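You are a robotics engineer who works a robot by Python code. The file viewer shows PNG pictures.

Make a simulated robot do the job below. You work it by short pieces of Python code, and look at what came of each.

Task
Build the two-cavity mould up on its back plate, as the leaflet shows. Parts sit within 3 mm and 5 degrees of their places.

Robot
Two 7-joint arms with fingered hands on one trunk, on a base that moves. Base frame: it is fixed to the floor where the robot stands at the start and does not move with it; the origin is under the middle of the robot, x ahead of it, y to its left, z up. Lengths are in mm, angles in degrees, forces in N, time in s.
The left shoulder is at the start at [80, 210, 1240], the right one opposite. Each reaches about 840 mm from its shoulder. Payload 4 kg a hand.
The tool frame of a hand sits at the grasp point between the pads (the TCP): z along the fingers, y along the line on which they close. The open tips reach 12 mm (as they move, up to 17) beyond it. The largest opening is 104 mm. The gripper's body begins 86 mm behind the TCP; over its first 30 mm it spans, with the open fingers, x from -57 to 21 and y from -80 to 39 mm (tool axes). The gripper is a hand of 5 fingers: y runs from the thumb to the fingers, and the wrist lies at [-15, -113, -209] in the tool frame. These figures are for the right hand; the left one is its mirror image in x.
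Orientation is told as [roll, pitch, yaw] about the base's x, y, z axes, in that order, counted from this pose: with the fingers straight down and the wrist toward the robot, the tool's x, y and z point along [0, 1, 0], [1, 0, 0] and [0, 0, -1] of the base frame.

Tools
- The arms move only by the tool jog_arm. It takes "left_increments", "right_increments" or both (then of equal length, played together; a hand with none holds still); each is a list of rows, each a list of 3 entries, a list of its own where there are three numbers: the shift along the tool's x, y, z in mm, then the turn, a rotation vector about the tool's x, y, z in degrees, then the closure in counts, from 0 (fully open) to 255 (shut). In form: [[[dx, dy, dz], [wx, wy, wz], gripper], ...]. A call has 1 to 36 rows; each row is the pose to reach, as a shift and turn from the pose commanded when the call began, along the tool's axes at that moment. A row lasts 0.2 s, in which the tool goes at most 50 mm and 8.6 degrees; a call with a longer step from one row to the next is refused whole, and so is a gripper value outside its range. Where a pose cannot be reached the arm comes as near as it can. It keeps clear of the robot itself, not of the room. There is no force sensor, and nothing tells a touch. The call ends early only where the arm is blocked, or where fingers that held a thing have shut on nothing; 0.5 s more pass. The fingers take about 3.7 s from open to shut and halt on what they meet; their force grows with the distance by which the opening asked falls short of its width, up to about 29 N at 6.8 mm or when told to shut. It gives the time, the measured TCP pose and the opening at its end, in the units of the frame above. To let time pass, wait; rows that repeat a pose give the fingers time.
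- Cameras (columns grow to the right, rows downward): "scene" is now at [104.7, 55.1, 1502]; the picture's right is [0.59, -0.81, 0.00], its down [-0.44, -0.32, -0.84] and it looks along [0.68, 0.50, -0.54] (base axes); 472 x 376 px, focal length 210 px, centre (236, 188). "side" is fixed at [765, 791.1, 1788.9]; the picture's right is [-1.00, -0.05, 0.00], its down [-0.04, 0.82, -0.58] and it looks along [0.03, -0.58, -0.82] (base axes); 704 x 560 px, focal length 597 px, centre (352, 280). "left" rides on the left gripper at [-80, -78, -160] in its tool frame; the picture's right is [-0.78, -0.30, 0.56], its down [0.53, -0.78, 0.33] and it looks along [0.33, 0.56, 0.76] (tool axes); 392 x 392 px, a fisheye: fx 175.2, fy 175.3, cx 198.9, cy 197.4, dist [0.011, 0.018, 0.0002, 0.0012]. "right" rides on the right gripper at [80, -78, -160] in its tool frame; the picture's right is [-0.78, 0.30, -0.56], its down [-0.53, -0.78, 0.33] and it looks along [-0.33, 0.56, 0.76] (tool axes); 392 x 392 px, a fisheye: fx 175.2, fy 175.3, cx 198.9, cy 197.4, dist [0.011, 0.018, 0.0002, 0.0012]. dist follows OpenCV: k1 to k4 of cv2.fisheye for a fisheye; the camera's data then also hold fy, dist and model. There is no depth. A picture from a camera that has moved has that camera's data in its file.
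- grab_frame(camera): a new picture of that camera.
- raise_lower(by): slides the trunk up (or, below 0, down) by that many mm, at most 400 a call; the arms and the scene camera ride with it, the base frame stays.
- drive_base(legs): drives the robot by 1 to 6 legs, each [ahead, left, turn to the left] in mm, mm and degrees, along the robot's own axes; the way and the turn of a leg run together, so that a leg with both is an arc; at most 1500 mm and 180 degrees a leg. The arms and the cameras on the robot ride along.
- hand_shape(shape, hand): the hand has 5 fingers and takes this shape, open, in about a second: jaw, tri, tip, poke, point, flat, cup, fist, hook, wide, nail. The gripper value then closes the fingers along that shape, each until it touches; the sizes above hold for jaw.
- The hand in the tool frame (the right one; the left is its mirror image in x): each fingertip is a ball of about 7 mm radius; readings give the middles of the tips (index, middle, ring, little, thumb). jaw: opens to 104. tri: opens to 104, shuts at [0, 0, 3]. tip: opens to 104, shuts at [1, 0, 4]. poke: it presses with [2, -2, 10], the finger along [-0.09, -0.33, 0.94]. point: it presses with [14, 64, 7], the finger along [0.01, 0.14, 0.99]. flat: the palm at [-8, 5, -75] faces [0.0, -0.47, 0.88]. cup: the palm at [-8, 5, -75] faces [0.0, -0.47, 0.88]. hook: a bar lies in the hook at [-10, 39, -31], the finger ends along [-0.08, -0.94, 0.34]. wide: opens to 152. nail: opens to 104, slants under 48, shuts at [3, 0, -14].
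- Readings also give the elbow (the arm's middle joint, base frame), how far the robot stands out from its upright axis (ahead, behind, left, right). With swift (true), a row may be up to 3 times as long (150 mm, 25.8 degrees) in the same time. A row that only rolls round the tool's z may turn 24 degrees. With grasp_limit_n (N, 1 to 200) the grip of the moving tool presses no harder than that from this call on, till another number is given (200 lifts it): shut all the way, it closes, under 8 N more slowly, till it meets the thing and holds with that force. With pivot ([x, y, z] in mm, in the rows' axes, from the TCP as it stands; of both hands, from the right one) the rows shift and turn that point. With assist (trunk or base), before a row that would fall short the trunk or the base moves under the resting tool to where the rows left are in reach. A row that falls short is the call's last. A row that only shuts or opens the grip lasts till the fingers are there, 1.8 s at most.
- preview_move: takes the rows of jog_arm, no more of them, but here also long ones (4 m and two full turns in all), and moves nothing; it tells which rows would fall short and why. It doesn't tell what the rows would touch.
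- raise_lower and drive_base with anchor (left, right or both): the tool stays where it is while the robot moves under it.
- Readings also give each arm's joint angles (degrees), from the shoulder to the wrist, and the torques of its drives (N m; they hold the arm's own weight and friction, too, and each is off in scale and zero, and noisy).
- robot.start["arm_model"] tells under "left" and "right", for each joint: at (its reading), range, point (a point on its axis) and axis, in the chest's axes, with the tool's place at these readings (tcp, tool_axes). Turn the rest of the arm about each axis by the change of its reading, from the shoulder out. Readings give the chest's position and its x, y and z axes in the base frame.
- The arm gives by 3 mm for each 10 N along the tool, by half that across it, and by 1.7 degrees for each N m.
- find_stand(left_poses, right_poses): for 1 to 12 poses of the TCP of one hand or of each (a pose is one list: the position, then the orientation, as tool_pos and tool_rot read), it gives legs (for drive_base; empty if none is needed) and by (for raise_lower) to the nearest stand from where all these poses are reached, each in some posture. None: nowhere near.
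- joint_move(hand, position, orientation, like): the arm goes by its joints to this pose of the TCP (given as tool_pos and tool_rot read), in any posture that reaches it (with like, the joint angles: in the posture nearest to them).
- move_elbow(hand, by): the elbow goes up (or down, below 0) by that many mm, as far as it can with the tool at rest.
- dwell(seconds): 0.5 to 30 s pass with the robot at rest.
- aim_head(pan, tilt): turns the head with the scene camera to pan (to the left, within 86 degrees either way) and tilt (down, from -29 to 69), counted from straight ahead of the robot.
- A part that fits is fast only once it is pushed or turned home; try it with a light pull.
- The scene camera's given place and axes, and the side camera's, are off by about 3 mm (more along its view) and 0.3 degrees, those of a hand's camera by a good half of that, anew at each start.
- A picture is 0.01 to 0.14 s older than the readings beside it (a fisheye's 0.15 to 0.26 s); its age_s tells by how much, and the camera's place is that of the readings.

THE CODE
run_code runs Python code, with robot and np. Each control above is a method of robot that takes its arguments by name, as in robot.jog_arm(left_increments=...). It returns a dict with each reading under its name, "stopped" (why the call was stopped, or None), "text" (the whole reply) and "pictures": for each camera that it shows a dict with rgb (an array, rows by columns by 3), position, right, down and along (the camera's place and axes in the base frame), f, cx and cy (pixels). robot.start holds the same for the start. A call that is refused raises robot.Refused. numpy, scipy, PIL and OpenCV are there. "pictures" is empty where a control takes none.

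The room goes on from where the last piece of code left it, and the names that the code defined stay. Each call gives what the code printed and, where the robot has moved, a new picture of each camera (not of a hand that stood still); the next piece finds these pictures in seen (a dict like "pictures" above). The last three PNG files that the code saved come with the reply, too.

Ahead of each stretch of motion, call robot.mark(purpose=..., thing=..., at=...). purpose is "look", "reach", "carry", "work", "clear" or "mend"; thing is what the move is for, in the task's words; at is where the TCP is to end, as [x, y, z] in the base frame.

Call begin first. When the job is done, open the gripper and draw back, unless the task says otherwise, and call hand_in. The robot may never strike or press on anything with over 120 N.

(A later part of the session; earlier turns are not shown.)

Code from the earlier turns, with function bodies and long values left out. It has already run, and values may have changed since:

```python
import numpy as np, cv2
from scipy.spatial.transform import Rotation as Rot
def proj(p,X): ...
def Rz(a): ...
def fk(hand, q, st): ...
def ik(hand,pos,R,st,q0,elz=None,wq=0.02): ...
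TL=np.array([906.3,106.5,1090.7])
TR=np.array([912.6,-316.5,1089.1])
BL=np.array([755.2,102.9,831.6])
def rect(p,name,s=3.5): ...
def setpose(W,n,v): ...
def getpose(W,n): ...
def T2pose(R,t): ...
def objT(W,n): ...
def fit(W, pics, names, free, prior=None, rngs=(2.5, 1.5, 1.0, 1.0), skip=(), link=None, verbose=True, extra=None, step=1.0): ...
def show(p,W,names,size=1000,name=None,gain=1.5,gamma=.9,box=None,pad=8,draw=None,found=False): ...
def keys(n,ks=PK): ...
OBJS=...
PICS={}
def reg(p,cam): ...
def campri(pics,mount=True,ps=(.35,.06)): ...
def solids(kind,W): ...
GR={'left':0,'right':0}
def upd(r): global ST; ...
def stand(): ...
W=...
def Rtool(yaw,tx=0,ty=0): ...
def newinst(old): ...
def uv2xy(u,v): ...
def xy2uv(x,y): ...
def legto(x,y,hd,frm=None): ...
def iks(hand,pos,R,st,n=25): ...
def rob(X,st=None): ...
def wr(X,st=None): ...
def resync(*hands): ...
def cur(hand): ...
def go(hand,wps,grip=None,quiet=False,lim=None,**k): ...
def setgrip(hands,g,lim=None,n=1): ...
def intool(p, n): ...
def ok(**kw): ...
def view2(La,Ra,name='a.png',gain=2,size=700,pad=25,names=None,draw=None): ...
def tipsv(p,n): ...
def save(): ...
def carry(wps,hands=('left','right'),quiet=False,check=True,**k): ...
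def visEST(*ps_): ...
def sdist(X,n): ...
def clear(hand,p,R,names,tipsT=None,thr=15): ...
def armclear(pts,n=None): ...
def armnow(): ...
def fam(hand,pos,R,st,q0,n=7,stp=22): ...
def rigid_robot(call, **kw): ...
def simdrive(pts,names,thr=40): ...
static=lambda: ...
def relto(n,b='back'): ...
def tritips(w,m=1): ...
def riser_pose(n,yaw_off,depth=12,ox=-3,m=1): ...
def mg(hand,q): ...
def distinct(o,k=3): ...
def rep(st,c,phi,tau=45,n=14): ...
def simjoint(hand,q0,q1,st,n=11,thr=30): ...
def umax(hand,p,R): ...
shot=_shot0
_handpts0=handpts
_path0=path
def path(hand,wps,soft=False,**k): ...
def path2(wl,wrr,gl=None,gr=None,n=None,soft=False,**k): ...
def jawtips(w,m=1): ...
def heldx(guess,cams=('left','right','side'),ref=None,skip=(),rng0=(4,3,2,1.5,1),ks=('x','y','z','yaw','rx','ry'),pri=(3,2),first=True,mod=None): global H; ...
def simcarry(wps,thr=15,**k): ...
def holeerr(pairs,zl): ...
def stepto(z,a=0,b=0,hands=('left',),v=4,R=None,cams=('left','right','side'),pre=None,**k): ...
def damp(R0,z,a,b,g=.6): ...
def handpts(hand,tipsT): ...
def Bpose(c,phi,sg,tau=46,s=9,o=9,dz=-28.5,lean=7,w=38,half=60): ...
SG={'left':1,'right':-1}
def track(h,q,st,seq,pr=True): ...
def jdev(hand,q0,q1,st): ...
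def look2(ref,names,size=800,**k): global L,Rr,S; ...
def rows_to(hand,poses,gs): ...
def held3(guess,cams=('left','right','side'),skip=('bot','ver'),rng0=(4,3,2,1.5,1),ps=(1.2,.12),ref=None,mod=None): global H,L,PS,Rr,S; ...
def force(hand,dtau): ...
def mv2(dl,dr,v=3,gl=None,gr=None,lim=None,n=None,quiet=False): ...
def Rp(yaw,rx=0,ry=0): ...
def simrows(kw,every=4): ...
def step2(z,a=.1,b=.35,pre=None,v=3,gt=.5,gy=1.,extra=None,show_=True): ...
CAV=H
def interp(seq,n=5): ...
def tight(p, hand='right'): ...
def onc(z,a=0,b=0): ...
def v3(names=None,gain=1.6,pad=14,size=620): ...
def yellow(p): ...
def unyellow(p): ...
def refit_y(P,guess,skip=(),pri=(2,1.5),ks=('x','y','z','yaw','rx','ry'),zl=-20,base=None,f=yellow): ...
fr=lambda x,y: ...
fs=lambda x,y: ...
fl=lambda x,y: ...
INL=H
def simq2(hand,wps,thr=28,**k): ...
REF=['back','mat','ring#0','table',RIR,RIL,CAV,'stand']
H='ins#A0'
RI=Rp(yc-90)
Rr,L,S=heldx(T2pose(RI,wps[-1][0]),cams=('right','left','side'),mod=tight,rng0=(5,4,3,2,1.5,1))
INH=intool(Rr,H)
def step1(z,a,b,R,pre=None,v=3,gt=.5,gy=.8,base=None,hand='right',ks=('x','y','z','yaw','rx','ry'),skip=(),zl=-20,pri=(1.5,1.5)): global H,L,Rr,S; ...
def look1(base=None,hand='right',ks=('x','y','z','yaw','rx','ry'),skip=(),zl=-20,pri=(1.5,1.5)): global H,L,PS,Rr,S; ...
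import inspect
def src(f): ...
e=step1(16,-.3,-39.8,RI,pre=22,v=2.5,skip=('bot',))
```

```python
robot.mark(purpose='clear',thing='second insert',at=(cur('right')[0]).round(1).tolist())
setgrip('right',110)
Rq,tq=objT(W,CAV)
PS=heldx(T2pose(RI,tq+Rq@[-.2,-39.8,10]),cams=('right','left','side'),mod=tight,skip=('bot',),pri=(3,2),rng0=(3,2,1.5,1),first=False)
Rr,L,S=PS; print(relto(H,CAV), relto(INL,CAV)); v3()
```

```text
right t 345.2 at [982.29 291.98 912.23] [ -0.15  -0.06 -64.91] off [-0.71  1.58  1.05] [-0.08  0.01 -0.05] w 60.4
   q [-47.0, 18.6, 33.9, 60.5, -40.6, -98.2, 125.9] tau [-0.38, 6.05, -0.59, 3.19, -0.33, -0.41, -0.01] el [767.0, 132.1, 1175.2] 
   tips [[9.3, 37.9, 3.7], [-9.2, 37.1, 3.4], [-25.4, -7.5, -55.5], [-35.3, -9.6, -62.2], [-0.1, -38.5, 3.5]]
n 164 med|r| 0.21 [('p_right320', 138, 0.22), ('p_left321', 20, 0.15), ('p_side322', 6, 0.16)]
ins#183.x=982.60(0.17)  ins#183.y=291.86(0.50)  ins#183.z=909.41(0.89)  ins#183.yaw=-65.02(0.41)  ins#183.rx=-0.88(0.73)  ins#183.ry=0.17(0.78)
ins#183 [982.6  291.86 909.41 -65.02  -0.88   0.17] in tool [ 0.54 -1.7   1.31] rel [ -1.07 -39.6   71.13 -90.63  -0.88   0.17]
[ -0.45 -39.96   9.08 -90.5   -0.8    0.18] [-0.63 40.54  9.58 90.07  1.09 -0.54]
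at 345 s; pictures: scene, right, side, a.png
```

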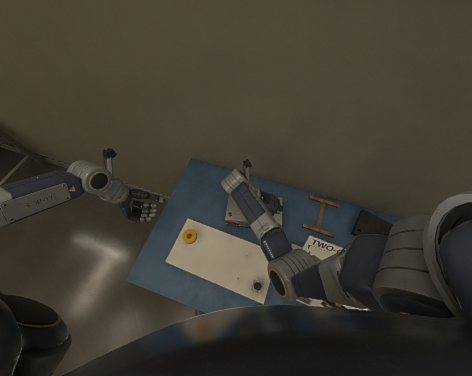

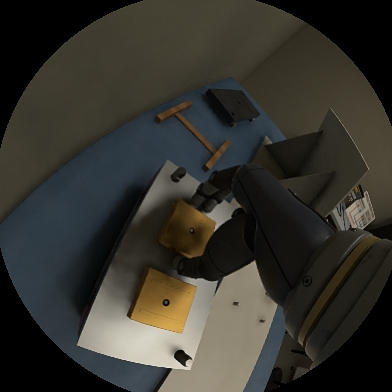

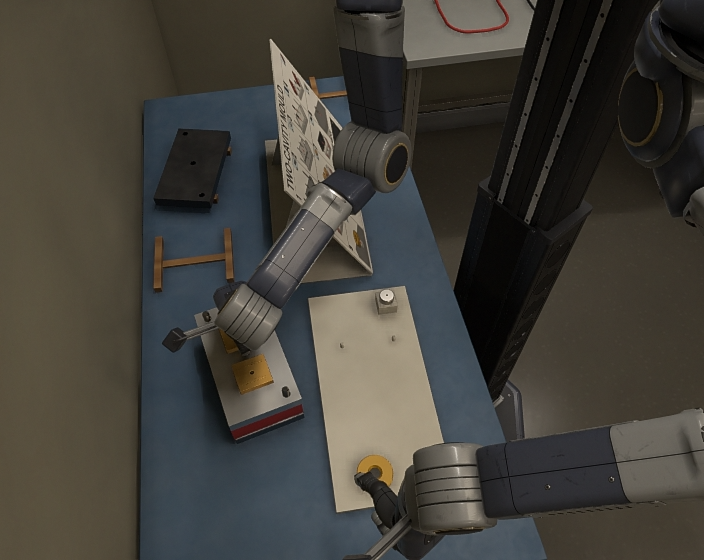

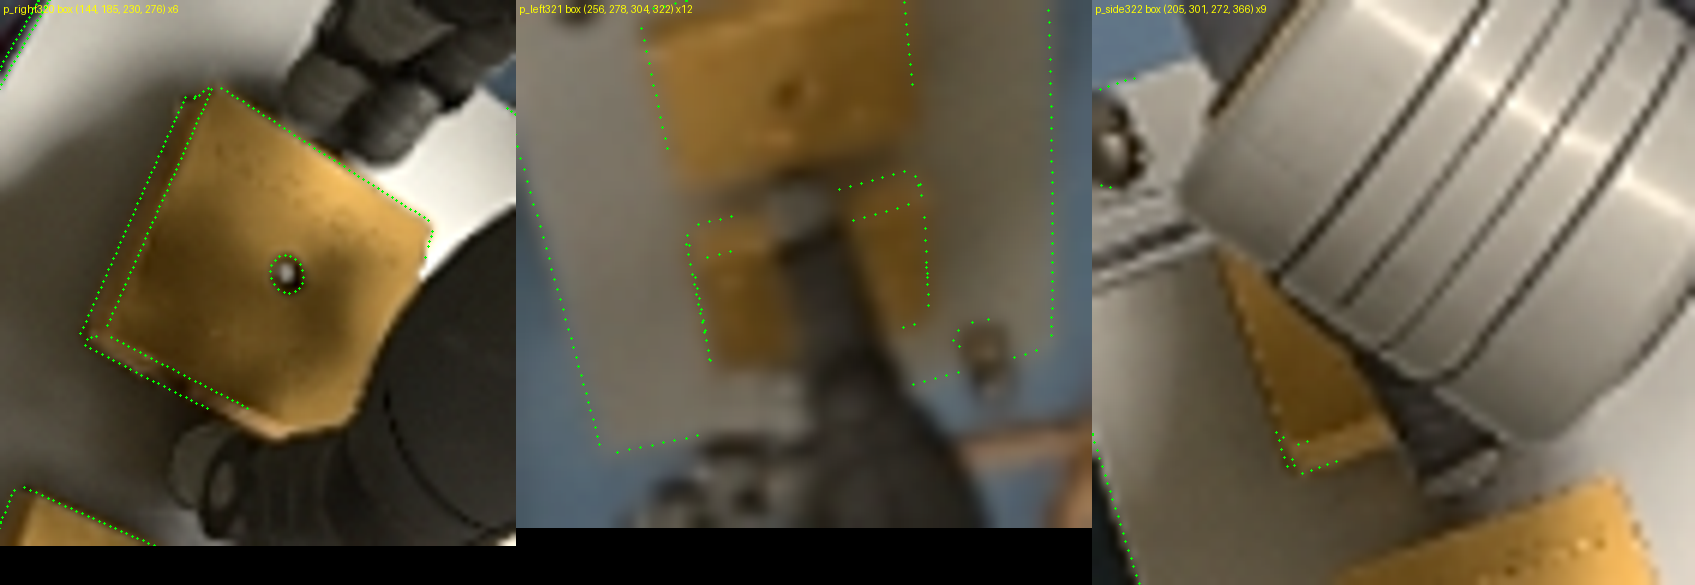

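```python
INR=H; H=None; resync(); save()
import os,glob
print(os.getcwd(), sorted(glob.glob('*.png'))[:80])
print(OBJS)
print(solids('top',W)); print(solids('cav',W)); print(solids('bush',W)); print(solids('ring',W))
print(stand(), cur('left'), cur('right'))
```

```text
/workdir/runs/start0 ['a.png', 'b.png', 'c.png']
['back', 'cav#168', 'top#0', 'riser#155', 'riser#147', 'ins#183', 'ins#176', 'stand', 'bush#0', 'spring#132', 'spring#137', 'ring#0', 'mat', 'leaf#1', 'table', 'ej', 'peg#A', 'peg#B']
[('box', 0, 0, np.float64(59.8317934926987), np.float64(110.04243150091558), np.float64(-21.92063108856029), 0), ('hole', 0, 0, np.float64(6.235753450514151), 0), ('hole', np.float64(39.968240097074165), np.float64(-93.02185438287084), np.float64(6.127724508972416), 0), ('hole', np.float64(-39.968240097074165), np.float64(93.02185438287084), np.float64(6.127724508972416), 0)]
[('box', 0, 0, np.float64(59.8317934926987), np.float64(110.04243150091558), np.float64(-19.634233347156968), 0), ('hole', np.float64(39.968240097074165), np.float64(-93.02185438287084), np.float64(6.234999070190613), 0), ('rect', 0, np.float64(40.03040568714012), np.float64(27.974897741691223), np.float64(26.802550433486555), 0), ('hole', np.float64(-39.968240097074165), np.float64(93.02185438287084), np.float64(6.234999070190613), 0), ('rect', 0, np.float64(-40.03040568714012), np.float64(27.974897741691223), np.float64(26.802550433486555), 0)]
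[('cyl', 0, 0, np.float64(13.950240016821583), np.float64(-10.00896380099922), 0), ('hole', 0, 0, 2, 0), ('cyl', 0, 0, 6, np.float64(-30.00896380099922), np.float64(-10.00896380099922))]
[('cyl', 0, 0, np.float64(28.230208988725014), np.float64(-15.92641015586165), 0), ('hole', 0, 0, np.float64(11.586832558204614), 0)]
(571.8, 152.5, 42.4, 1462.4) (array([ 751.31,  589.4 , 1041.03]), array([[-0.73, -0.45,  0.51],
       [-0.68,  0.49, -0.55],
       [-0.  , -0.74, -0.67]])) (array([982.29, 291.98, 912.23]), array([[ 0.91,  0.42, -0.  ],
       [ 0.42, -0.91, -0.  ],
       [-0.  ,  0.  , -1.  ]]))
at 345 s; pictures: none, as the robot has not moved
```

```python
g=dict(globals())
print([k for k,v in g.items() if isinstance(v,dict) and 'rgb' in v])
print([k for k,v in g.items() if callable(v) and getattr(v,'__module__','')==step1.__module__])
print([(k,v.shape) for k,v in g.items() if isinstance(v,np.ndarray) and v.ndim==3])
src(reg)
```

```text
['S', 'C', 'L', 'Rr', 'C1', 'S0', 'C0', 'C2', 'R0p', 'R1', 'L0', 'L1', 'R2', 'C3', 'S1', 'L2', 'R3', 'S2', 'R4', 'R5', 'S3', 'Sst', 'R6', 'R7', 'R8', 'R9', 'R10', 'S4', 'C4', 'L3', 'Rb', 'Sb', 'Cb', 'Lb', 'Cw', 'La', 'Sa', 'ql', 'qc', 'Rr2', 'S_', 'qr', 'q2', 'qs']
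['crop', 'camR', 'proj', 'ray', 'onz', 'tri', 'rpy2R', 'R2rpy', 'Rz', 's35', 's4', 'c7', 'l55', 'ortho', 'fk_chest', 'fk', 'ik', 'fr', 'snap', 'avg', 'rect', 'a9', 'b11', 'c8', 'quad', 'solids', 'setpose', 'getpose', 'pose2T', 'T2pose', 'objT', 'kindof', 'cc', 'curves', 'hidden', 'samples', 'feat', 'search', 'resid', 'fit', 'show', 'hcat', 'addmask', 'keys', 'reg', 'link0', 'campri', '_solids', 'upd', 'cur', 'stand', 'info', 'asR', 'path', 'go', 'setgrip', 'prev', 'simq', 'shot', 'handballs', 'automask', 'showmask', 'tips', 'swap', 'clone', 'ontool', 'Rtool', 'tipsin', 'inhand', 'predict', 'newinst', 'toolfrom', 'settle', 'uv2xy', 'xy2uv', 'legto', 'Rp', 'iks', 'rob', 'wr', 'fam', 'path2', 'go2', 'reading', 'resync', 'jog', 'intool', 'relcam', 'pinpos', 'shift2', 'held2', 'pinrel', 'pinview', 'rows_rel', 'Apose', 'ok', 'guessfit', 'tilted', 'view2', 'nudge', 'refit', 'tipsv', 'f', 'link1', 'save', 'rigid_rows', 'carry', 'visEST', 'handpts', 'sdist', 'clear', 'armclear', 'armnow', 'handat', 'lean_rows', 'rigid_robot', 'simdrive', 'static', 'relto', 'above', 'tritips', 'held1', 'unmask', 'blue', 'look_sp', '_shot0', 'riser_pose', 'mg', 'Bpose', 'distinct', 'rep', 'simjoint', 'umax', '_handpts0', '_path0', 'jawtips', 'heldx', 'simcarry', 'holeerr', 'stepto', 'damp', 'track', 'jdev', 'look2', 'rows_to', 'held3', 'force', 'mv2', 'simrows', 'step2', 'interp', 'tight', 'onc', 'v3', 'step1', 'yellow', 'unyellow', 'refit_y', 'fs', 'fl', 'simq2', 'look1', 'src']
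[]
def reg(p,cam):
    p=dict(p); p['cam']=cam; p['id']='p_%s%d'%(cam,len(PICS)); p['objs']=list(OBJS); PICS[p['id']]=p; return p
at 345 s; pictures: none, as the robot has not moved
```

```python
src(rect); print(solids('leaf',W)); print([k for k in W if k.startswith('leaf')])
print([ (k,np.round(p['position']).tolist()) for k,p in PICS.items() if p['cam']=='scene'])
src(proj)
```

```text
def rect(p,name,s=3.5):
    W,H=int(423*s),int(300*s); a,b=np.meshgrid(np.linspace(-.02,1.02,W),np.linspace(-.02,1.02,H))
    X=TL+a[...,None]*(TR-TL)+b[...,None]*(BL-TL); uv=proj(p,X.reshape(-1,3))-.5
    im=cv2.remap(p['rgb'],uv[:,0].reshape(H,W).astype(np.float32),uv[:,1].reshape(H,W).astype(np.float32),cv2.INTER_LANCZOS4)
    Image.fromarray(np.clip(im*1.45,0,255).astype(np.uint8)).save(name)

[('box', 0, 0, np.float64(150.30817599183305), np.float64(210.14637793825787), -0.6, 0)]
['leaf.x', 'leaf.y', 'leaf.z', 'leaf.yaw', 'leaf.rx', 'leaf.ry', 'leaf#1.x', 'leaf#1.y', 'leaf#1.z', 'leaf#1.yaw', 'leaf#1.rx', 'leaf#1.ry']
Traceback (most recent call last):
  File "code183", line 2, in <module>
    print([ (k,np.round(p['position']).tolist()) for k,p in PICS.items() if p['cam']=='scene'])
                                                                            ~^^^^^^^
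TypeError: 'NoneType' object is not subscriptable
at 345 s; pictures: none, as the robot has not moved
```

```python
for k in ['C','C1','C0','C2','C3','C4','Cb','Cw','qc','R0p','R1','L0','L1','R2','L2','R3']:
    p=g[k]; uv=proj(p,np.array([TL,TR,BL])); print(k,np.round(p['position']),np.linalg.norm(uv[1]-uv[0]).round(),np.linalg.norm(uv[2]-uv[0]).round(),uv.round().tolist())
```

```text
C [ 606.  270. 1684.] 156.0 67.0 [[314.0, 208.0], [466.0, 245.0], [289.0, 270.0]]
C1 [ 106.  -32. 1484.] 112.0 82.0 [[106.0, 133.0], [216.0, 111.0], [136.0, 209.0]]
C0 [ 105.   55. 1502.] 169.0 77.0 [[350.0, 182.0], [513.0, 228.0], [323.0, 254.0]]
C2 [ 660.  227. 1684.] 129.0 63.0 [[263.0, 203.0], [391.0, 184.0], [265.0, 266.0]]
C3 [ 424. -324. 1594.] 142.0 87.0 [[64.0, 214.0], [205.0, 193.0], [93.0, 296.0]]
C4 [ 424. -321. 1595.] 142.0 87.0 [[65.0, 214.0], [206.0, 194.0], [94.0, 296.0]]
Cb [ 424. -321. 1595.] 142.0 87.0 [[65.0, 214.0], [206.0, 194.0], [94.0, 296.0]]
Cw [ 181.    6. 1173.] 243.0 180.0 [[285.0, -118.0], [528.0, -104.0], [258.0, 59.0]]
qc [ 613.  274. 1681.] 159.0 67.0 [[317.0, 210.0], [472.0, 247.0], [291.0, 272.0]]
R0p [ 346.   12. 1244.] 127.0 96.0 [[201.0, 49.0], [293.0, 137.0], [143.0, 126.0]]
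R1 [ 646. -224. 1244.] 208.0 125.0 [[105.0, 25.0], [256.0, 169.0], [43.0, 134.0]]
L0 [ 305.  314. 1306.] 98.0 86.0 [[230.0, 43.0], [316.0, -3.0], [280.0, 113.0]]
L1 [ 534.   58. 1306.] 165.0 110.0 [[216.0, 93.0], [368.0, 28.0], [268.0, 189.0]]
R2 [ 804. -526. 1085.] 65.0 86.0 [[311.0, 84.0], [347.0, 139.0], [226.0, 96.0]]
L2 [ 629.  456. 1093.] 66.0 126.0 [[89.0, 84.0], [132.0, 35.0], [211.0, 116.0]]
R3 [ 802. -523. 1004.] 85.0 91.0 [[332.0, 70.0], [408.0, 108.0], [241.0, 82.0]]
at 345 s; pictures: none, as the robot has not moved
```

```python
rect(g['R1'],'a.png',2.6); rect(g['L1'],'b.png',2.6); rect(g['C3'],'c.png',2.6)
```

```text
at 345 s; pictures: a.png, b.png, c.png
```

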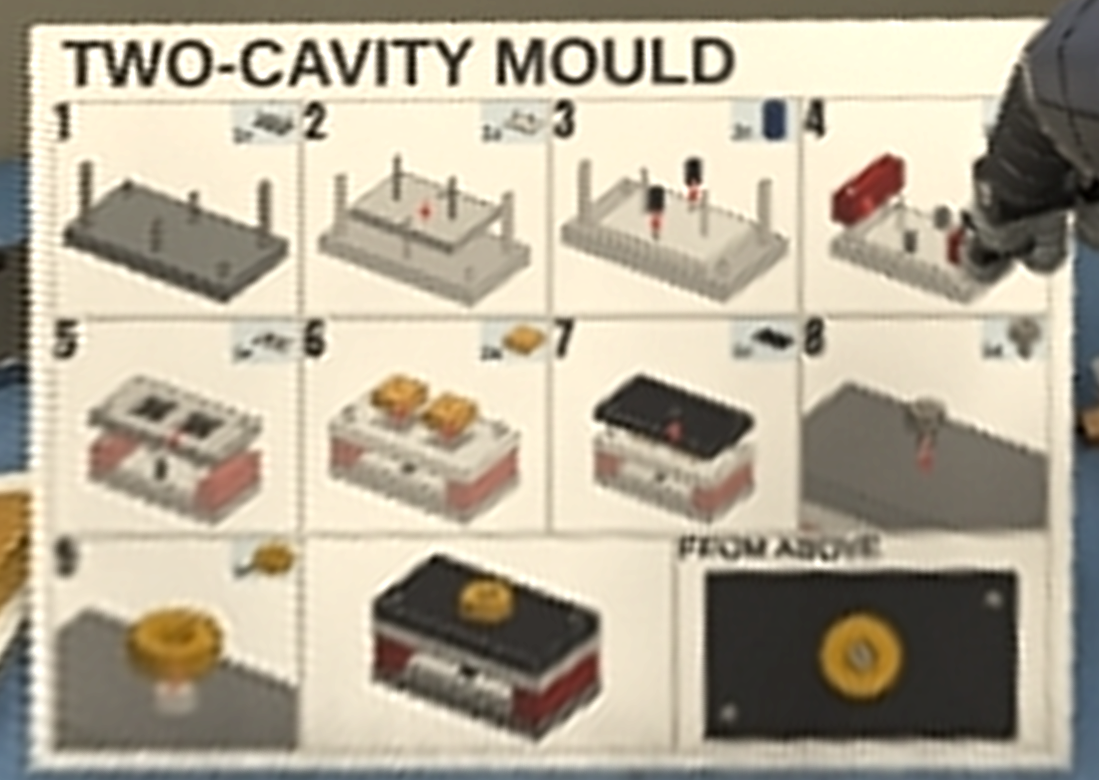

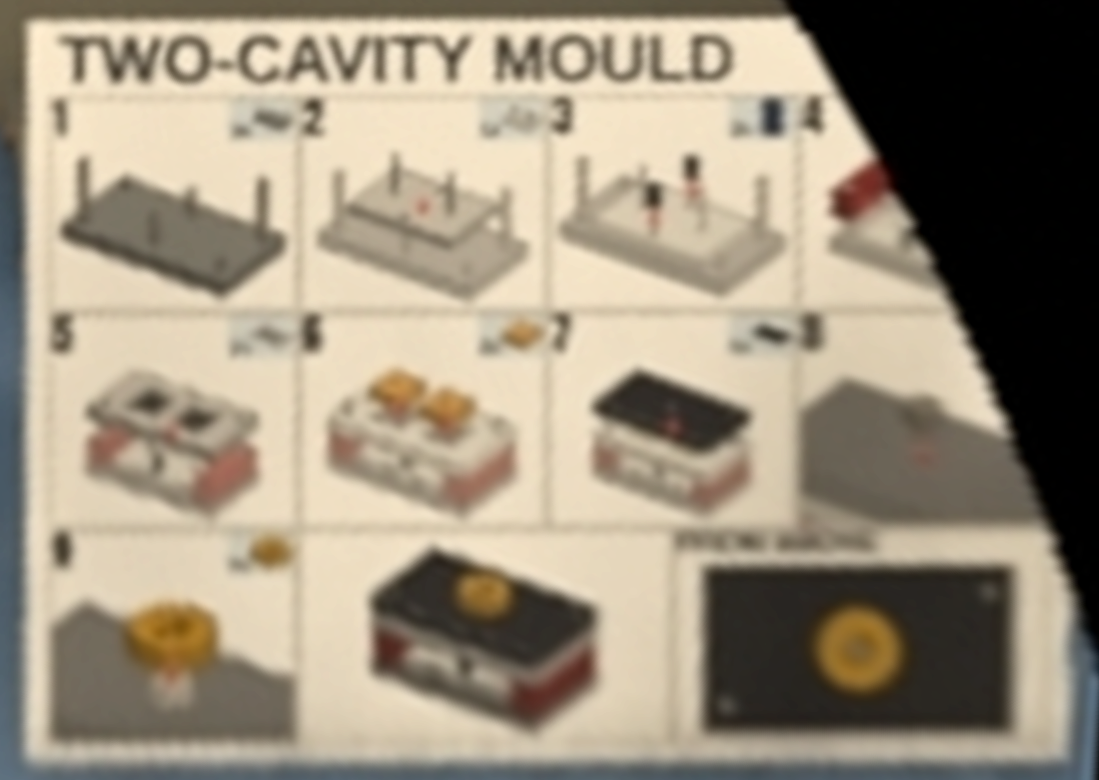

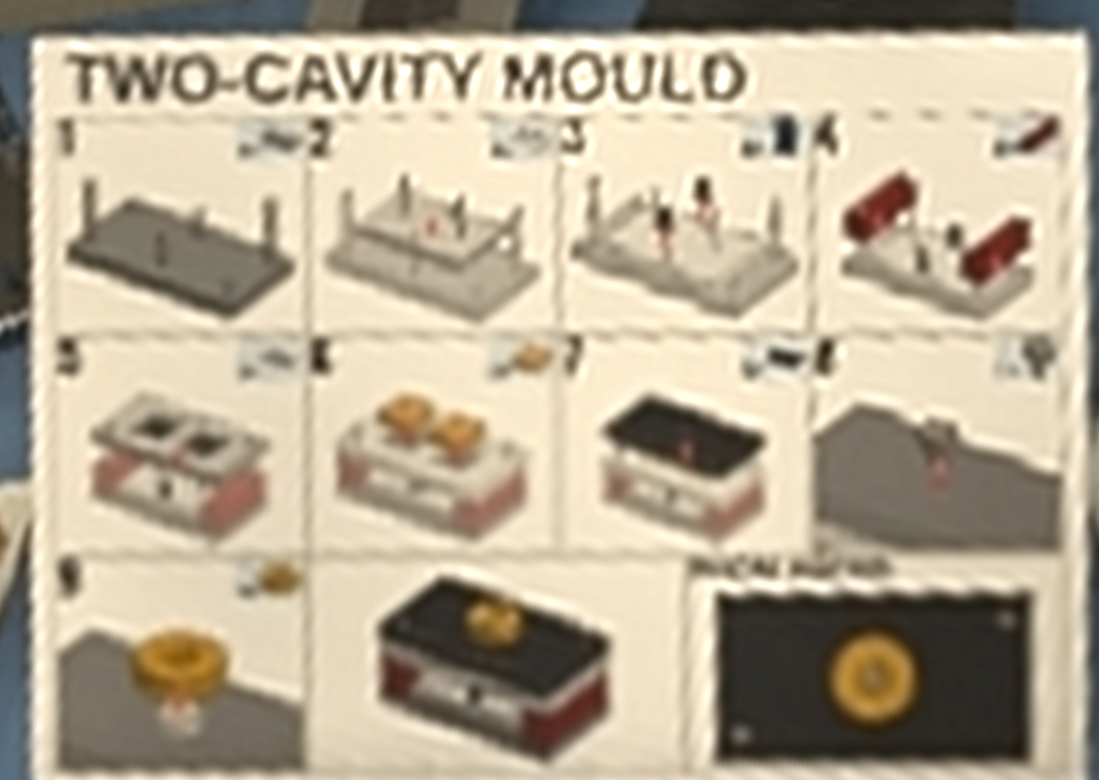

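```python
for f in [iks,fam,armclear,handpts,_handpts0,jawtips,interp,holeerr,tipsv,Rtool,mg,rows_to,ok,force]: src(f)
print(uv2xy(620,-317), getpose(W,'top#0'), xy2uv(1162.3,-160.6))
print(robot.start['arm_model']['right'])
```

```text
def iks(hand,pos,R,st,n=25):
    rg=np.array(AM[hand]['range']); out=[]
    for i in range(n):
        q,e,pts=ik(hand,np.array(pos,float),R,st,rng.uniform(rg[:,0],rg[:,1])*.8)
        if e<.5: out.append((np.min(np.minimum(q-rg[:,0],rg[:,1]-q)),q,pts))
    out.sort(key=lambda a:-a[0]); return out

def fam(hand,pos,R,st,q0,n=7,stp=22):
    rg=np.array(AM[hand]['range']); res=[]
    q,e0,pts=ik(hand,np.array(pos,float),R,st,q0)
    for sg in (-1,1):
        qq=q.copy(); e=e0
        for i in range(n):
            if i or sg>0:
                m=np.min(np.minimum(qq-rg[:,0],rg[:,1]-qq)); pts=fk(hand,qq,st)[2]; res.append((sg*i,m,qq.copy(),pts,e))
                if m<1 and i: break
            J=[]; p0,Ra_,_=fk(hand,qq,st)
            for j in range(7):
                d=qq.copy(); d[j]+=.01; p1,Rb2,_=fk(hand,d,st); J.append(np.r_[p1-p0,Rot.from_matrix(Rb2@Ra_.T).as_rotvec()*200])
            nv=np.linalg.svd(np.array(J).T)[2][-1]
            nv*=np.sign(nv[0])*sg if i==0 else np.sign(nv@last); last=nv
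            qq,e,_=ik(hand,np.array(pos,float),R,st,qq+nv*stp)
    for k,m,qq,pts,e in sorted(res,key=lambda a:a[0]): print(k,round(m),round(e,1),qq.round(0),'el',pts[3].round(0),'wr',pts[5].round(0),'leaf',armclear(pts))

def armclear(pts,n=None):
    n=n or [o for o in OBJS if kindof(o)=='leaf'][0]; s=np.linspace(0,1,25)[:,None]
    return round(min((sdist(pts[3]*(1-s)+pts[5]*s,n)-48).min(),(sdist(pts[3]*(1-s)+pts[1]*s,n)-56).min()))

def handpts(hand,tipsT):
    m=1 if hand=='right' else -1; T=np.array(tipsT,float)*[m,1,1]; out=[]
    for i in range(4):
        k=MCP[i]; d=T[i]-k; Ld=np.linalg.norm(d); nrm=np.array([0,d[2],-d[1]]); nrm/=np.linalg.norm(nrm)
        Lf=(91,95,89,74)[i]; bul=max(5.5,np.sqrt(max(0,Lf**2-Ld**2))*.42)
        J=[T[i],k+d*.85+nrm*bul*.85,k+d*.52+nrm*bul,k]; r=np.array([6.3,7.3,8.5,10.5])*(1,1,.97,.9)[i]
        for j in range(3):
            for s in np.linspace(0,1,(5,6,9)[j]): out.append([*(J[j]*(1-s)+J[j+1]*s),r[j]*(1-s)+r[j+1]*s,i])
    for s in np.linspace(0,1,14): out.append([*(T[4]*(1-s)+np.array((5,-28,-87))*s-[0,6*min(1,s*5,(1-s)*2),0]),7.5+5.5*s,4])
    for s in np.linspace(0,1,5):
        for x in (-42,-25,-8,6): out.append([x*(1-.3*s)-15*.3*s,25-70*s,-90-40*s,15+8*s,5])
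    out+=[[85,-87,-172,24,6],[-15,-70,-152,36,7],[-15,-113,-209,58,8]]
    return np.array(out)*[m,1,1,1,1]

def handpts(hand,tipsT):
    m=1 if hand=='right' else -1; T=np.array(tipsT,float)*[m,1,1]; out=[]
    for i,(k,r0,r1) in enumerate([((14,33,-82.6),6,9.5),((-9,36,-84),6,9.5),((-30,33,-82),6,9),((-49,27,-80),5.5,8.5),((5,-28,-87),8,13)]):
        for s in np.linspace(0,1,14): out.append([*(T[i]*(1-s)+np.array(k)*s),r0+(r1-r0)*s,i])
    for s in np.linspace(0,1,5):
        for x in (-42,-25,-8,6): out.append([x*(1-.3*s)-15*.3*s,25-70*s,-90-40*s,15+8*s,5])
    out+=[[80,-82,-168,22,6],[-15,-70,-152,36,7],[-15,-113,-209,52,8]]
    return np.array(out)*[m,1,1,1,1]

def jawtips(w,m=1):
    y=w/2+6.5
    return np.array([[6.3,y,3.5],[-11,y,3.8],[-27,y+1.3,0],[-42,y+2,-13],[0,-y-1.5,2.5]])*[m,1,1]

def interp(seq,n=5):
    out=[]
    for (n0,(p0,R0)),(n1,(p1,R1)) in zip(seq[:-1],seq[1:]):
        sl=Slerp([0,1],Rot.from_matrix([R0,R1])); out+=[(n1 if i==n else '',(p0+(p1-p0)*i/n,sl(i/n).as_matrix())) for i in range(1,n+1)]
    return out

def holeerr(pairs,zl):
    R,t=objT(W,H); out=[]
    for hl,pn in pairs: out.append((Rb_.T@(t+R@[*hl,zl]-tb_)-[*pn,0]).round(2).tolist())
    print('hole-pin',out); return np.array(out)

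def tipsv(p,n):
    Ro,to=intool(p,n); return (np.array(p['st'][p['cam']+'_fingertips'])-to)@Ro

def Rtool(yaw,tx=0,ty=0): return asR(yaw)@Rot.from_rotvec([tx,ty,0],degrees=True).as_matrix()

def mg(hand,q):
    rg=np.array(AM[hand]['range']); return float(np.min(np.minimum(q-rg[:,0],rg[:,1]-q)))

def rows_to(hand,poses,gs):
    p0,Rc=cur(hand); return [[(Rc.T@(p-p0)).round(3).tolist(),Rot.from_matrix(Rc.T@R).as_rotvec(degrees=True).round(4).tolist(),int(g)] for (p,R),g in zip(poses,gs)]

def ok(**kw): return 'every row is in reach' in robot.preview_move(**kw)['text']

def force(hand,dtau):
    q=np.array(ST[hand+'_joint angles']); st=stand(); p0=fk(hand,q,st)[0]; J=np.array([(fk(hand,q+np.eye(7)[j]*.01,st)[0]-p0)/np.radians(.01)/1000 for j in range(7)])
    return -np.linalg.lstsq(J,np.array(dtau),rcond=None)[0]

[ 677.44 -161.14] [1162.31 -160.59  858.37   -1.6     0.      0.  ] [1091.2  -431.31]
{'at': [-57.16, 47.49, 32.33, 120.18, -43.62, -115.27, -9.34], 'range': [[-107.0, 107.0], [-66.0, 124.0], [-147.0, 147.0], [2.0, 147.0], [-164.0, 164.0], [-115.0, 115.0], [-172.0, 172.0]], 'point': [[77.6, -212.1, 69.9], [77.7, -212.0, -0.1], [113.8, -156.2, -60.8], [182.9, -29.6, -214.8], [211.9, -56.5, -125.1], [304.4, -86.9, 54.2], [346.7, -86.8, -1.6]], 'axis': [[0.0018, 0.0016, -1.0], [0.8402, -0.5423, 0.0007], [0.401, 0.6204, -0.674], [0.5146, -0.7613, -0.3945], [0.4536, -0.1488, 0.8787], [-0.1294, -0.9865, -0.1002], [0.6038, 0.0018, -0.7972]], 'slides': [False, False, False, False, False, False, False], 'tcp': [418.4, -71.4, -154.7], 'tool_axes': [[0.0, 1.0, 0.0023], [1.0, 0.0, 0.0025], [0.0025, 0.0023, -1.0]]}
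at 345 s; pictures: none, as the robot has not moved
```

```python
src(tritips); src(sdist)
def Bp2(c,phi,sg,tau=48,s=10,o=8,dz=-30.2,lean=3,w=36,half=110,dl=0):
    R=Rot.from_rotvec(Rz(phi+dl)@[0,-lean,0],degrees=True).as_matrix()@Rtool(phi+dl+sg*90,tau)
    return np.array(c)+Rz(phi)@[o,sg*(half-s),dz]-R@np.array([0,w/2+6.5,4.]),R
cT=getpose(W,'top#0')[:3]; yT=W['top#0.yaw']; RT=Rz(yT)
print(np.array(ST['left_fingertips']),ST['left_grip_width'])
def um(hand,p,R,tp):
    hp=handpts(hand,tp); X=hp[:,:3]@R.T+p; return round(max(xy2uv(*x[:2])[0]+r for x,r in zip(X,hp[:,3])))
triL=lambda w,m=-1: np.array([[9.3,w/2+7.5,3.7],[-9.2,w/2+6.9,3.4],[-25.4,-7.5,-55.5],[-35.3,-9.6,-62.2],[0,-w/2-8.2,3.5]])*[m,1,1]
for nm,tp,kw in [('jaw',jawtips(36,-1),dict(o=8,lean=3)),('jaw',jawtips(36,-1),dict(o=-1,lean=9,dl=5,tau=46)),('tri',triL(36),dict(o=-10,lean=6,dl=12)),('tri',triL(36),dict(o=-12,lean=4,dl=12)),('tri',triL(36),dict(o=-12,lean=6,dl=8))]:
    p,R=Bp2(cT,yT,1,**kw); print(nm,kw,um('left',p,R,tp)); print(((tp@R.T+p-cT)@RT).round(1).tolist(), clear('left',p,R,['top#0','table'],tp,thr=5))
tp=jawtips(36); p,R=Bp2(cT,yT,-1,o=19,lean=3); print(um('right',p,R,tp),((tp@R.T+p-cT)@RT).round(1).tolist(), clear('right',p,R,['top#0','table','leaf#1'],tp,thr=60))
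```

```text
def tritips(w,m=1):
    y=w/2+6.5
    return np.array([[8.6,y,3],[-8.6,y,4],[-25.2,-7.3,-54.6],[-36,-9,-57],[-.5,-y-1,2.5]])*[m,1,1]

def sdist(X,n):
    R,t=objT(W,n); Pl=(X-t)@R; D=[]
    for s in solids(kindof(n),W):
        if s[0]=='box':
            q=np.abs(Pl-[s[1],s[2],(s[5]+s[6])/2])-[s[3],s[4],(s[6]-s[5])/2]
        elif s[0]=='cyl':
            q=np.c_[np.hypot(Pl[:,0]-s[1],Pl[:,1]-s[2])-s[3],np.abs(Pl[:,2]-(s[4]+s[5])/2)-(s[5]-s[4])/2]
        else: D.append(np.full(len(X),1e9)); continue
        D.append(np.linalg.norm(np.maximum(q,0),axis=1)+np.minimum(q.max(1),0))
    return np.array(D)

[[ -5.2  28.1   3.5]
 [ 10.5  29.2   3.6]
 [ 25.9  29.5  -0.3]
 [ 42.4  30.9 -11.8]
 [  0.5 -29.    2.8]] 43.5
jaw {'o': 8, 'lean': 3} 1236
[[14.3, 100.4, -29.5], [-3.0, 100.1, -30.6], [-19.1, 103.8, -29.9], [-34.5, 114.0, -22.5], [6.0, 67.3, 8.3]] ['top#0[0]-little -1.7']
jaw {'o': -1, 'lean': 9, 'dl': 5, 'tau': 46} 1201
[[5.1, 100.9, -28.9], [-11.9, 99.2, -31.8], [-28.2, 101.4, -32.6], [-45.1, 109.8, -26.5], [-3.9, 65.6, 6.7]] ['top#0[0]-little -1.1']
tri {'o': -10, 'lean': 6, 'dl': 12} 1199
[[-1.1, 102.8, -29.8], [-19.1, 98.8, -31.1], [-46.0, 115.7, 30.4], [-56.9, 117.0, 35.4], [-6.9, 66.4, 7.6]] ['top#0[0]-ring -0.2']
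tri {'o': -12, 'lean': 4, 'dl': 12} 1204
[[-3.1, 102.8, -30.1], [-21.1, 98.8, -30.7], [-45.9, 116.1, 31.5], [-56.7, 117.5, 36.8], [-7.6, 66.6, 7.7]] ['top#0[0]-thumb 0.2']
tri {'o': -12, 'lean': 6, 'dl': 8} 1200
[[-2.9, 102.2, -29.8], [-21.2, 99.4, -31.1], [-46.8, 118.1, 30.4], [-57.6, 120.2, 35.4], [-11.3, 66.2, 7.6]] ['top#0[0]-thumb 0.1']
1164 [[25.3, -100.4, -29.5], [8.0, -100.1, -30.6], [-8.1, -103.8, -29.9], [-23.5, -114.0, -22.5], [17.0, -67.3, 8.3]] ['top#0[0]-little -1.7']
at 345 s; pictures: none, as the robot has not moved
```

```python
KL=dict(o=2,lean=8,dl=4,tau=47); KR=dict(o=14,lean=3.5,dl=0,tau=48)
GL=Bp2(cT,yT,1,**KL); GRr=Bp2(cT,yT,-1,**KR)
stT=(677,-161,-1.6,1464)
print(um('left',*GL,jawtips(36,-1)))
qL=np.array(ST['left_joint angles']); 
print('left'); fam('left',*GL,stT,qL)
print('right'); 
for m_,q,pts in iks('right',*GRr,stT,30)[:12]: print(round(m_),q.round(0),pts[3].round(0),armclear(pts))
```

```text
1209
left
-3 0 0.0 [  13.   61. -147.   48.  -71.   17.  -48.] el [1026.  112. 1334.] wr [1115.   -1. 1070.] leaf 127
-2 1 0.0 [  14.   60. -146.   48.  -73.   17.  -47.] el [1024.  115. 1332.] wr [1115.   -1. 1070.] leaf 126
-1 12 0.0 [  19.   57. -135.   48.  -89.   23.  -45.] el [1006.  139. 1312.] wr [1115.   -1. 1070.] leaf 121
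0 24 0.0 [  25.   51. -123.   48. -103.   30.  -46.] el [ 978.  157. 1286.] wr [1115.   -1. 1070.] leaf 110
1 38 0.0 [  29.   45. -109.   48. -116.   37.  -51.] el [ 946.  163. 1256.] wr [1115.   -1. 1070.] leaf 91
2 36 0.0 [  32.   37.  -95.   48. -128.   43.  -57.] el [ 913.  156. 1228.] wr [1115.   -1. 1070.] leaf 66
3 25 0.0 [  31.   31.  -79.   48. -139.   48.  -63.] el [ 885.  137. 1205.] wr [1115.   -1. 1070.] leaf 42
4 16 0.0 [  27.   25.  -62.   48. -148.   52.  -69.] el [ 864.  113. 1189.] wr [1115.   -1. 1070.] leaf 24
5 9 0.0 [  19.   21.  -45.   48. -155.   54.  -75.] el [ 851.   89. 1180.] wr [1115.   -1. 1070.] leaf 13
6 2 0.0 [  10.   19.  -27.   48. -162.   56.  -79.] el [ 842.   67. 1175.] wr [1115.   -1. 1070.] leaf 7
right
36 [ 19.  43. -94.  38.  70. -44. 114.] [ 938. -463. 1246.] 85
36 [ -7.  26.  -4.  38.  14. -59.  93.] [ 866. -364. 1186.] 28
36 [  18.   48. -107.   38.  -97.   40.  -64.] [ 959. -465. 1267.] 92
36 [ 10.  29. -43.  38.  33. -56. 102.] [ 881. -412. 1195.] 50
36 [-30.  32.  54.  38. -16. -59.  79.] [ 874. -288. 1203.] 13
36 [ 13.  31. -53.  38.  39. -55. 105.] [ 888. -424. 1201.] 57
36 [ 14.  32. -56.  38.  41. -54. 105.] [ 891. -428. 1203.] 59
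36 [ -7.  26.  -2.  38.  13. -59.  93.] [ 866. -362. 1186.] 27
36 [-35.  46. 103.  38. -52. -51.  64.] [ 925. -236. 1260.] 47
36 [ 10.  29. -43.  38.  33. -56. 102.] [ 881. -413. 1195.] 51
36 [-19.  27.  24.  38.   1. -60.  87.] [ 865. -329. 1189.] 16
36 [ 19.  39. -82.  38.  59. -48. 112.] [ 920. -456. 1229.] 77
at 345 s; pictures: none, as the robot has not moved
```

```python
st=stand(); pR,RR=cur('right'); q0=np.array(ST['right_joint angles'])
pup=pR+[0,0,55]; q1=ik('right',pup,RR,st,q0)[0]; print(q1.round(0))
pre=wr([430,-150,1030]); Rpre=Rtool(st[2]-90,48); print(pre)
fam('right',pre,Rpre,st,np.array([14,50,-60,70,41,-54,105.]))
```

```text
[ -48.   19.   33.   71.  -42. -107.  120.]
[ 990.48  331.68 1030.  ]
-6 11 0.0 [ -12.   13.   19.   90.    7. -104.   86.] el [ 798.   98. 1166.] wr [1033.  263. 1254.] leaf 65
-5 11 0.0 [   2.   13.    2.   90.   11. -104.   89.] el [ 808.   84. 1165.] wr [1033.  263. 1254.] leaf 61
-4 12 0.0 [  15.   13.  -14.   90.   15. -103.   92.] el [ 819.   71. 1166.] wr [1033.  263. 1254.] leaf 59
-3 13 0.0 [  29.   15.  -31.   90.   19. -102.   95.] el [ 832.   56. 1168.] wr [1033.  263. 1254.] leaf 57
-2 14 0.0 [  41.   17.  -47.   90.   24. -101.  100.] el [ 849.   39. 1172.] wr [1033.  263. 1254.] leaf 54
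-1 17 0.0 [ 52.  22. -63.  90.  31. -98. 105.] el [ 874.   18. 1181.] wr [1033.  263. 1254.] leaf 51
0 22 0.0 [ 58.  30. -77.  90.  40. -93. 112.] el [ 909.   -6. 1200.] wr [1033.  263. 1254.] leaf 60
1 29 0.0 [ 60.  40. -89.  90.  50. -86. 119.] el [ 951.  -26. 1233.] wr [1033.  263. 1254.] leaf 92
2 39 0.0 [ 59.  52. -99.  90.  60. -76. 126.] el [ 994.  -34. 1278.] wr [1033.  263. 1254.] leaf 145
3 38 0.0 [  56.   63. -109.   90.   70.  -66.  131.] el [1032.  -28. 1332.] wr [1033.  263. 1254.] leaf 188
4 28 0.0 [  50.   74. -119.   90.   80.  -54.  134.] el [1058.   -6. 1387.] wr [1033.  263. 1254.] leaf 201
5 18 0.0 [  44.   83. -129.   90.   91.  -43.  136.] el [1072.   29. 1439.] wr [1033.  263. 1254.] leaf 204
6 8 0.0 [  37.   91. -139.   90.  103.  -33.  134.] el [1073.   69. 1481.] wr [1033.  263. 1254.] leaf 204
at 345 s; pictures: none, as the robot has not moved
```

```python
q2=ik('right',pre,Rpre,st,np.array([59,52,-99,90,60,-76,126.]))[0]
print(jdev('right',q1,q2,st))
keep=ST['right_fingertips']; ST['right_fingertips']=jawtips(104).tolist()
simjoint('right',q1,q2,st); ST['right_fingertips']=keep
```

```text
(np.float64(195.0), np.float64(225.0))
0.0 [982. 292. 967.] [ -0.  -0. -65.] el [ 762.  134. 1173.] leaf 104 umax 1114 []
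0.1 [994. 357. 991.] [  4.  11. -62.] el [ 784.  148. 1177.] leaf 96 umax 1132 []
0.2 [1008.  413. 1024.] [ 10.  21. -57.] el [ 811.  157. 1183.] leaf 82 umax 1148 []
0.3 [1023.  455. 1061.] [ 16.  28. -51.] el [ 842.  159. 1190.] leaf 69 umax 1162 []
0.4 [1034.  483. 1094.] [ 22.  33. -44.] el [ 875.  153. 1198.] leaf 63 umax 1172 []
0.5 [1040.  495. 1116.] [ 26.  36. -37.] el [ 907.  139. 1208.] leaf 67 umax 1178 []
0.6 [1042.  493. 1124.] [ 28.  38. -32.] el [ 938.  117. 1219.] leaf 81 umax 1182 []
0.7 [1039.  475. 1117.] [ 27.  39. -29.] el [ 963.   87. 1232.] leaf 99 umax 1184 []
0.8 [1030.  442. 1095.] [ 22.  42. -31.] el [ 982.   50. 1247.] leaf 116 umax 1185 []
0.9 [1015.  393. 1063.] [ 13.  45. -36.] el [ 993.    9. 1262.] leaf 132 umax 1182 []
1.0 [ 990.  332. 1030.] [ -0.  48. -48.] el [ 995.  -35. 1279.] leaf 146 umax 1173 []
at 345 s; pictures: none, as the robot has not moved
```

```python
wps=[(pR+[0,0,35],RR),(pre,Rpre)]
simq2('right',wps,thr=8,v=30,w=8)
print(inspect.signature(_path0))
```

```text
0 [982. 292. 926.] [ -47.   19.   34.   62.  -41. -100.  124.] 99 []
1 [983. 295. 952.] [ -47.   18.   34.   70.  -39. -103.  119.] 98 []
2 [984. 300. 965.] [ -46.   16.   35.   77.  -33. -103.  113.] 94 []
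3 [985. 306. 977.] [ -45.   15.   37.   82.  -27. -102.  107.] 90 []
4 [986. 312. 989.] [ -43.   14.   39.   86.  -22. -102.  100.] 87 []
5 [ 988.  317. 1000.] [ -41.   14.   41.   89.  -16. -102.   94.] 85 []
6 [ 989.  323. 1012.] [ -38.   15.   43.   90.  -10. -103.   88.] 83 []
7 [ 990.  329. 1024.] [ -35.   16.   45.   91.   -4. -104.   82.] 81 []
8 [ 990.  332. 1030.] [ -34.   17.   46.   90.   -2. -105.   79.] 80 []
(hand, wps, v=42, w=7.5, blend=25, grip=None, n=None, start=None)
at 345 s; pictures: none, as the robot has not moved
```

```python
robot.mark(purpose='clear',thing='second insert',at=pre.round(1).tolist())
go('right',wps,v=30,w=8)
robot.mark(purpose='reach',thing='top plate',at=GRr[0].round(1).tolist())
upd(robot.hand_shape(shape='jaw',hand='right')); GR['right']=0; print(ST['right_joint angles'],ST['right_elbow'],stand())
```

```text
right t 347.4 at [ 990.03  332.07 1028.83] [  0.29  47.88 -47.21] off [-0.45  0.39 -1.17] [ 0.04 -0.22  0.18] w 59.1
   q [-34.2, 15.3, 45.5, 91.8, -0.1, -104.3, 79.8] tau [-0.83, 5.16, -0.97, 4.24, 0.06, -0.1, 0.06] el [778.2, 119.4, 1171.7] 
   tips [[9.3, 37.9, 3.7], [-9.2, 37.1, 3.4], [-25.4, -7.5, -55.5], [-35.3, -9.6, -62.2], [-0.3, -37.2, 2.9]]
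[-34.3, 15.3, 45.4, 91.8, -0.1, -104.2, 79.9] [778.2, 119.4, 1171.7] (571.8, 152.5, 42.4, 1462.3)
at 348 s; pictures: scene, right, side
```

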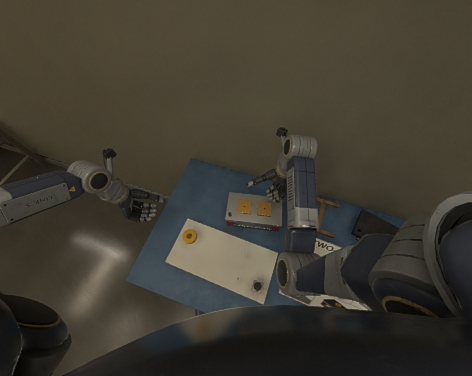

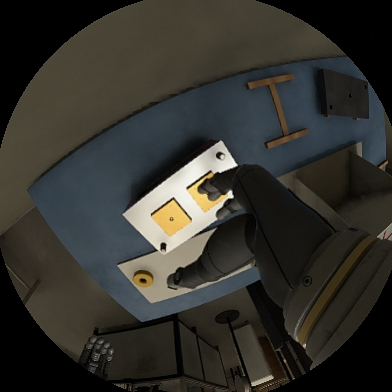

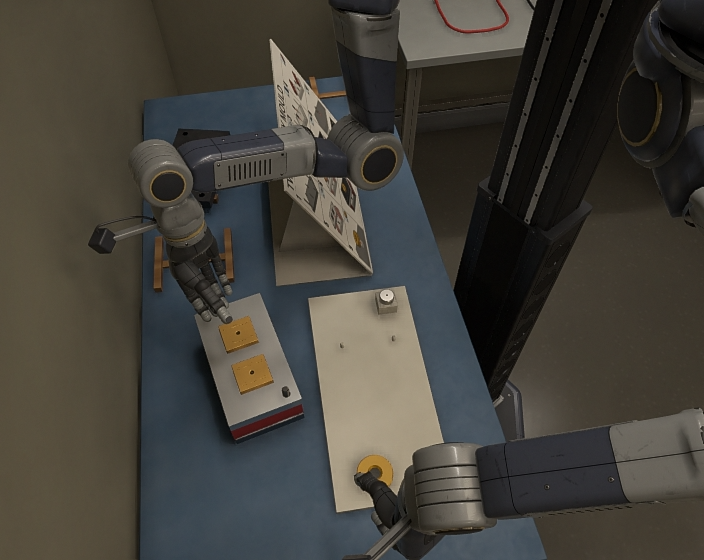

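```python
st=stand(); q0=np.array(ST['right_joint angles']); pR,RR=cur('right')
fam('right',pR,RR,st,q0,n=6)
for qq in ([58,30,-77,90,40,-93,112.],[60,40,-89,90,50,-86,119.]):
    q2=ik('right',pR,RR,st,np.array(qq))[0]; P=np.array([fk('right',q0+(q2-q0)*s,st)[0] for s in np.linspace(0,1,11)]); print((P-P[0]).round(0).tolist())
simdrive([(677,-161,-1.6)],static(),thr=90)
```

```text
-5 31 0.0 [-50.  60. 107.  90. -52. -84.  40.] el [ 743.  314. 1318.] wr [1033.  263. 1254.] leaf 195
-4 23 0.0 [-53.  49.  97.  90. -41. -92.  47.] el [ 733.  277. 1267.] wr [1033.  263. 1254.] leaf 176
-3 17 0.0 [-53.  38.  87.  90. -29. -98.  56.] el [ 735.  234. 1226.] wr [1033.  263. 1254.] leaf 150
-2 13 0.0 [ -51.   29.   75.   90.  -18. -102.   65.] el [ 746.  190. 1197.] wr [1033.  263. 1254.] leaf 120
-1 11 0.0 [ -44.   21.   61.   90.   -8. -104.   73.] el [ 762.  154. 1180.] wr [1033.  263. 1254.] leaf 96
0 10 0.0 [ -33.   17.   45.   90.   -1. -105.   79.] el [ 778.  127. 1171.] wr [1033.  263. 1254.] leaf 79
1 11 0.0 [ -21.   14.   29.   90.    4. -104.   83.] el [ 790.  107. 1167.] wr [1033.  263. 1254.] leaf 69
2 11 0.0 [  -7.   13.   13.   90.    8. -104.   87.] el [ 801.   92. 1166.] wr [1033.  263. 1254.] leaf 63
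3 11 0.0 [   7.   13.   -4.   90.   12. -104.   90.] el [ 812.   79. 1165.] wr [1033.  263. 1254.] leaf 60
4 12 0.0 [  20.   13.  -20.   90.   16. -103.   93.] el [ 823.   66. 1166.] wr [1033.  263. 1254.] leaf 58
5 13 0.0 [  33.   15.  -37.   90.   20. -102.   97.] el [ 838.   51. 1169.] wr [1033.  263. 1254.] leaf 57
[[0.0, 0.0, 0.0], [11.0, 28.0, 21.0], [20.0, 50.0, 41.0], [28.0, 65.0, 57.0], [34.0, 75.0, 69.0], [37.0, 79.0, 74.0], [38.0, 77.0, 73.0], [36.0, 68.0, 64.0], [30.0, 52.0, 48.0], [20.0, 30.0, 26.0], [5.0, 2.0, 0.0]]
[[0.0, 0.0, 0.0], [11.0, 42.0, 30.0], [21.0, 75.0, 60.0], [29.0, 99.0, 86.0], [34.0, 114.0, 105.0], [36.0, 121.0, 114.0], [36.0, 118.0, 111.0], [34.0, 106.0, 97.0], [29.0, 82.0, 72.0], [20.0, 48.0, 38.0], [5.0, 2.0, 0.0]]
{'left arm': 191, 'right back[1]-middle': 64.6, 'right cav#168[0]-middle': 77.1, 'right ins#183[0]-middle': 68.4, 'right ins#176[0]-index': 88.4, 'right ej[4]-middle': 72.5, 'right arm': 69, 'right back[1]-index': 63.1, 'right cav#168[0]-index': 89.8, 'right leaf#1[0]-palm': 72.8}
at 348 s; pictures: none, as the robot has not moved
```

```python
for stT in [(692,-205,-1.6,1463),(700,-225,-1.6,1463)]:
    print(stT,xy2uv(*stT[:2]))
    for h,G,K in (('left',GL,KL),('right',GRr,KR)):
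        p,R=cur(h); dR=Rz(stT[2]-st[2]); p0=wr(rob(p),stT); 
        seq=[('start',(p0,dR@R)),('pre',Bp2(cT,yT,SG[h],s=-12,w=44,**K)),('grasp',G),('lift',(G[0]+[-35,0,110],G[1]))]
        track(h,np.array(ST[h+'_joint angles']),stT,[seq[0]]+interp(seq))
    simdrive([stT[:3]],static(),thr=70)
def drive_umax(pts):
    s0=stand(); pv=np.array(s0[:3]); out=[]
    for tgt in pts:
        for s in np.linspace(0,1,9):
            s1=(*(pv*(1-s)+np.array(tgt)*s),s0[3]); out.append([umax(h,wr(rob(cur(h)[0]),s1),Rz(s1[2]-s0[2])@cur(h)[1]) for h in SG])
        pv=np.array(tgt)
    print(out)
drive_umax([stT[:3]]); print(legto(*stT[:3]))
```

```text
(692, -205, -1.6, 1463) [ 623.76 -363.06]
   left start [  56.   80. -123.   91.  -92.   51.  -54.] 0.0 el [971.  25.] 1421.0 leaf 215 umax 1213
   left pre [  38.   52. -126.   54. -104.   30.  -54.] 0.0 el [976. -71.] 1290.0 leaf 110 umax 1214
   left grasp [  35.   51. -126.   53. -106.   30.  -50.] 0.0 el [979. -84.] 1286.0 leaf 108 umax 1209
   left lift [  47.   66. -129.   85. -119.   40.  -30.] 0.0 el [985. -20.] 1353.0 leaf 129 umax 1175
   right start [ -33.   17.   45.   90.   -1. -104.   79.] 0.0 el [ 712. -551.] 1172.0 leaf 120 umax 1087
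   right pre [-33.  26.  42.  43.  -7. -61.  87.] 0.0 el [ 756. -538.] 1187.0 leaf 28 umax 1152
   right grasp [-34.  27.  41.  40.  -8. -59.  89.] 0.0 el [ 761. -534.] 1190.0 leaf 20 umax 1158
   right lift [-47.  17.  41.  75.  -0. -83.  97.] 0.0 el [ 700. -537.] 1171.0 leaf 57 umax 1124
{'left arm': 186, 'right ins#183[0]-middle': 68.4, 'right arm': 69, 'right back[1]-middle': 64.3, 'right back[1]-index': 63.3}
(700, -225, -1.6, 1463) [ 626.8  -384.39]
   left start [  56.   80. -123.   91.  -92.   51.  -54.] 0.0 el [974.   4.] 1421.0 leaf 218 umax 1216
   left pre [  42.   53. -128.   56. -104.   29.  -56.] 0.0 el [972. -77.] 1292.0 leaf 109 umax 1214
   left grasp [  39.   52. -127.   55. -106.   29.  -52.] 0.0 el [976. -89.] 1288.0 leaf 107 umax 1209
   left lift [  52.   66. -130.   87. -119.   40.  -32.] 0.0 el [977. -24.] 1356.0 leaf 129 umax 1175
   right start [ -33.   17.   45.   90.   -1. -104.   79.] 0.0 el [ 715. -572.] 1172.0 leaf 131 umax 1090
   right pre [-36.  25.  41.  44.  -6. -61.  90.] 0.0 el [ 752. -554.] 1185.0 leaf 34 umax 1152
   right grasp [-38.  27.  41.  41.  -7. -59.  93.] 0.0 el [ 757. -550.] 1188.0 leaf 25 umax 1158
   right lift [-51.  16.  40.  76.  -0. -83. 101.] 0.0 el [ 698. -558.] 1171.0 leaf 61 umax 1124
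{'left arm': 185, 'right ins#183[0]-middle': 68.4, 'right arm': 69, 'right back[1]-middle': 64.1, 'right back[1]-index': 63.4}
[[933, 1172], [983, 1180], [1029, 1182], [1071, 1178], [1109, 1170], [1143, 1157], [1172, 1139], [1197, 1116], [1216, 1090]]
[-11.712077387239036, -408.4743800872855, -44.0]
at 348 s; pictures: none, as the robot has not moved
```

```python
mid=(*uv2xy(596,-176),20.4); end=(681,-205,-1.6)
drive_umax([mid,end]); simdrive([mid,end],static(),thr=70)
legs=[legto(*mid),legto(*end,frm=mid)]; print(legs)
r=upd(robot.drive_base(legs=legs)); print(r['stopped'],stand(),xy2uv(*stand()[:2])); resync(); print(cur('left')[0],cur('right')[0],[umax(h,*cur(h)) for h in SG],armnow())
```

```text
[[933, 1172], [957, 1175], [979, 1176], [1001, 1176], [1022, 1175], [1042, 1172], [1061, 1168], [1079, 1163], [1096, 1157], [1096, 1157], [1114, 1151], [1130, 1144], [1145, 1135], [1159, 1125], [1172, 1115], [1183, 1103], [1193, 1090], [1202, 1076]]
{'left arm': 180, 'right ins#183[0]-middle': 68.4, 'right arm': 70, 'right back[1]-middle': 64.5, 'right back[1]-index': 63.3}
[[-53.56634912262588, -182.24279164953413, -22.0], [31.045589842831756, -183.7819263193227, -22.0]]
None (685.9, -202.1, -1.4, 1464.5) [ 618.52 -358.8 ]
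left arm-leaflet 209; right arm-leaflet 124; 
[1114.11   -6.72 1040.18] [1108.16 -359.43 1029.34] [1205, 1079] None
at 353 s; pictures: scene, right, left, side
```

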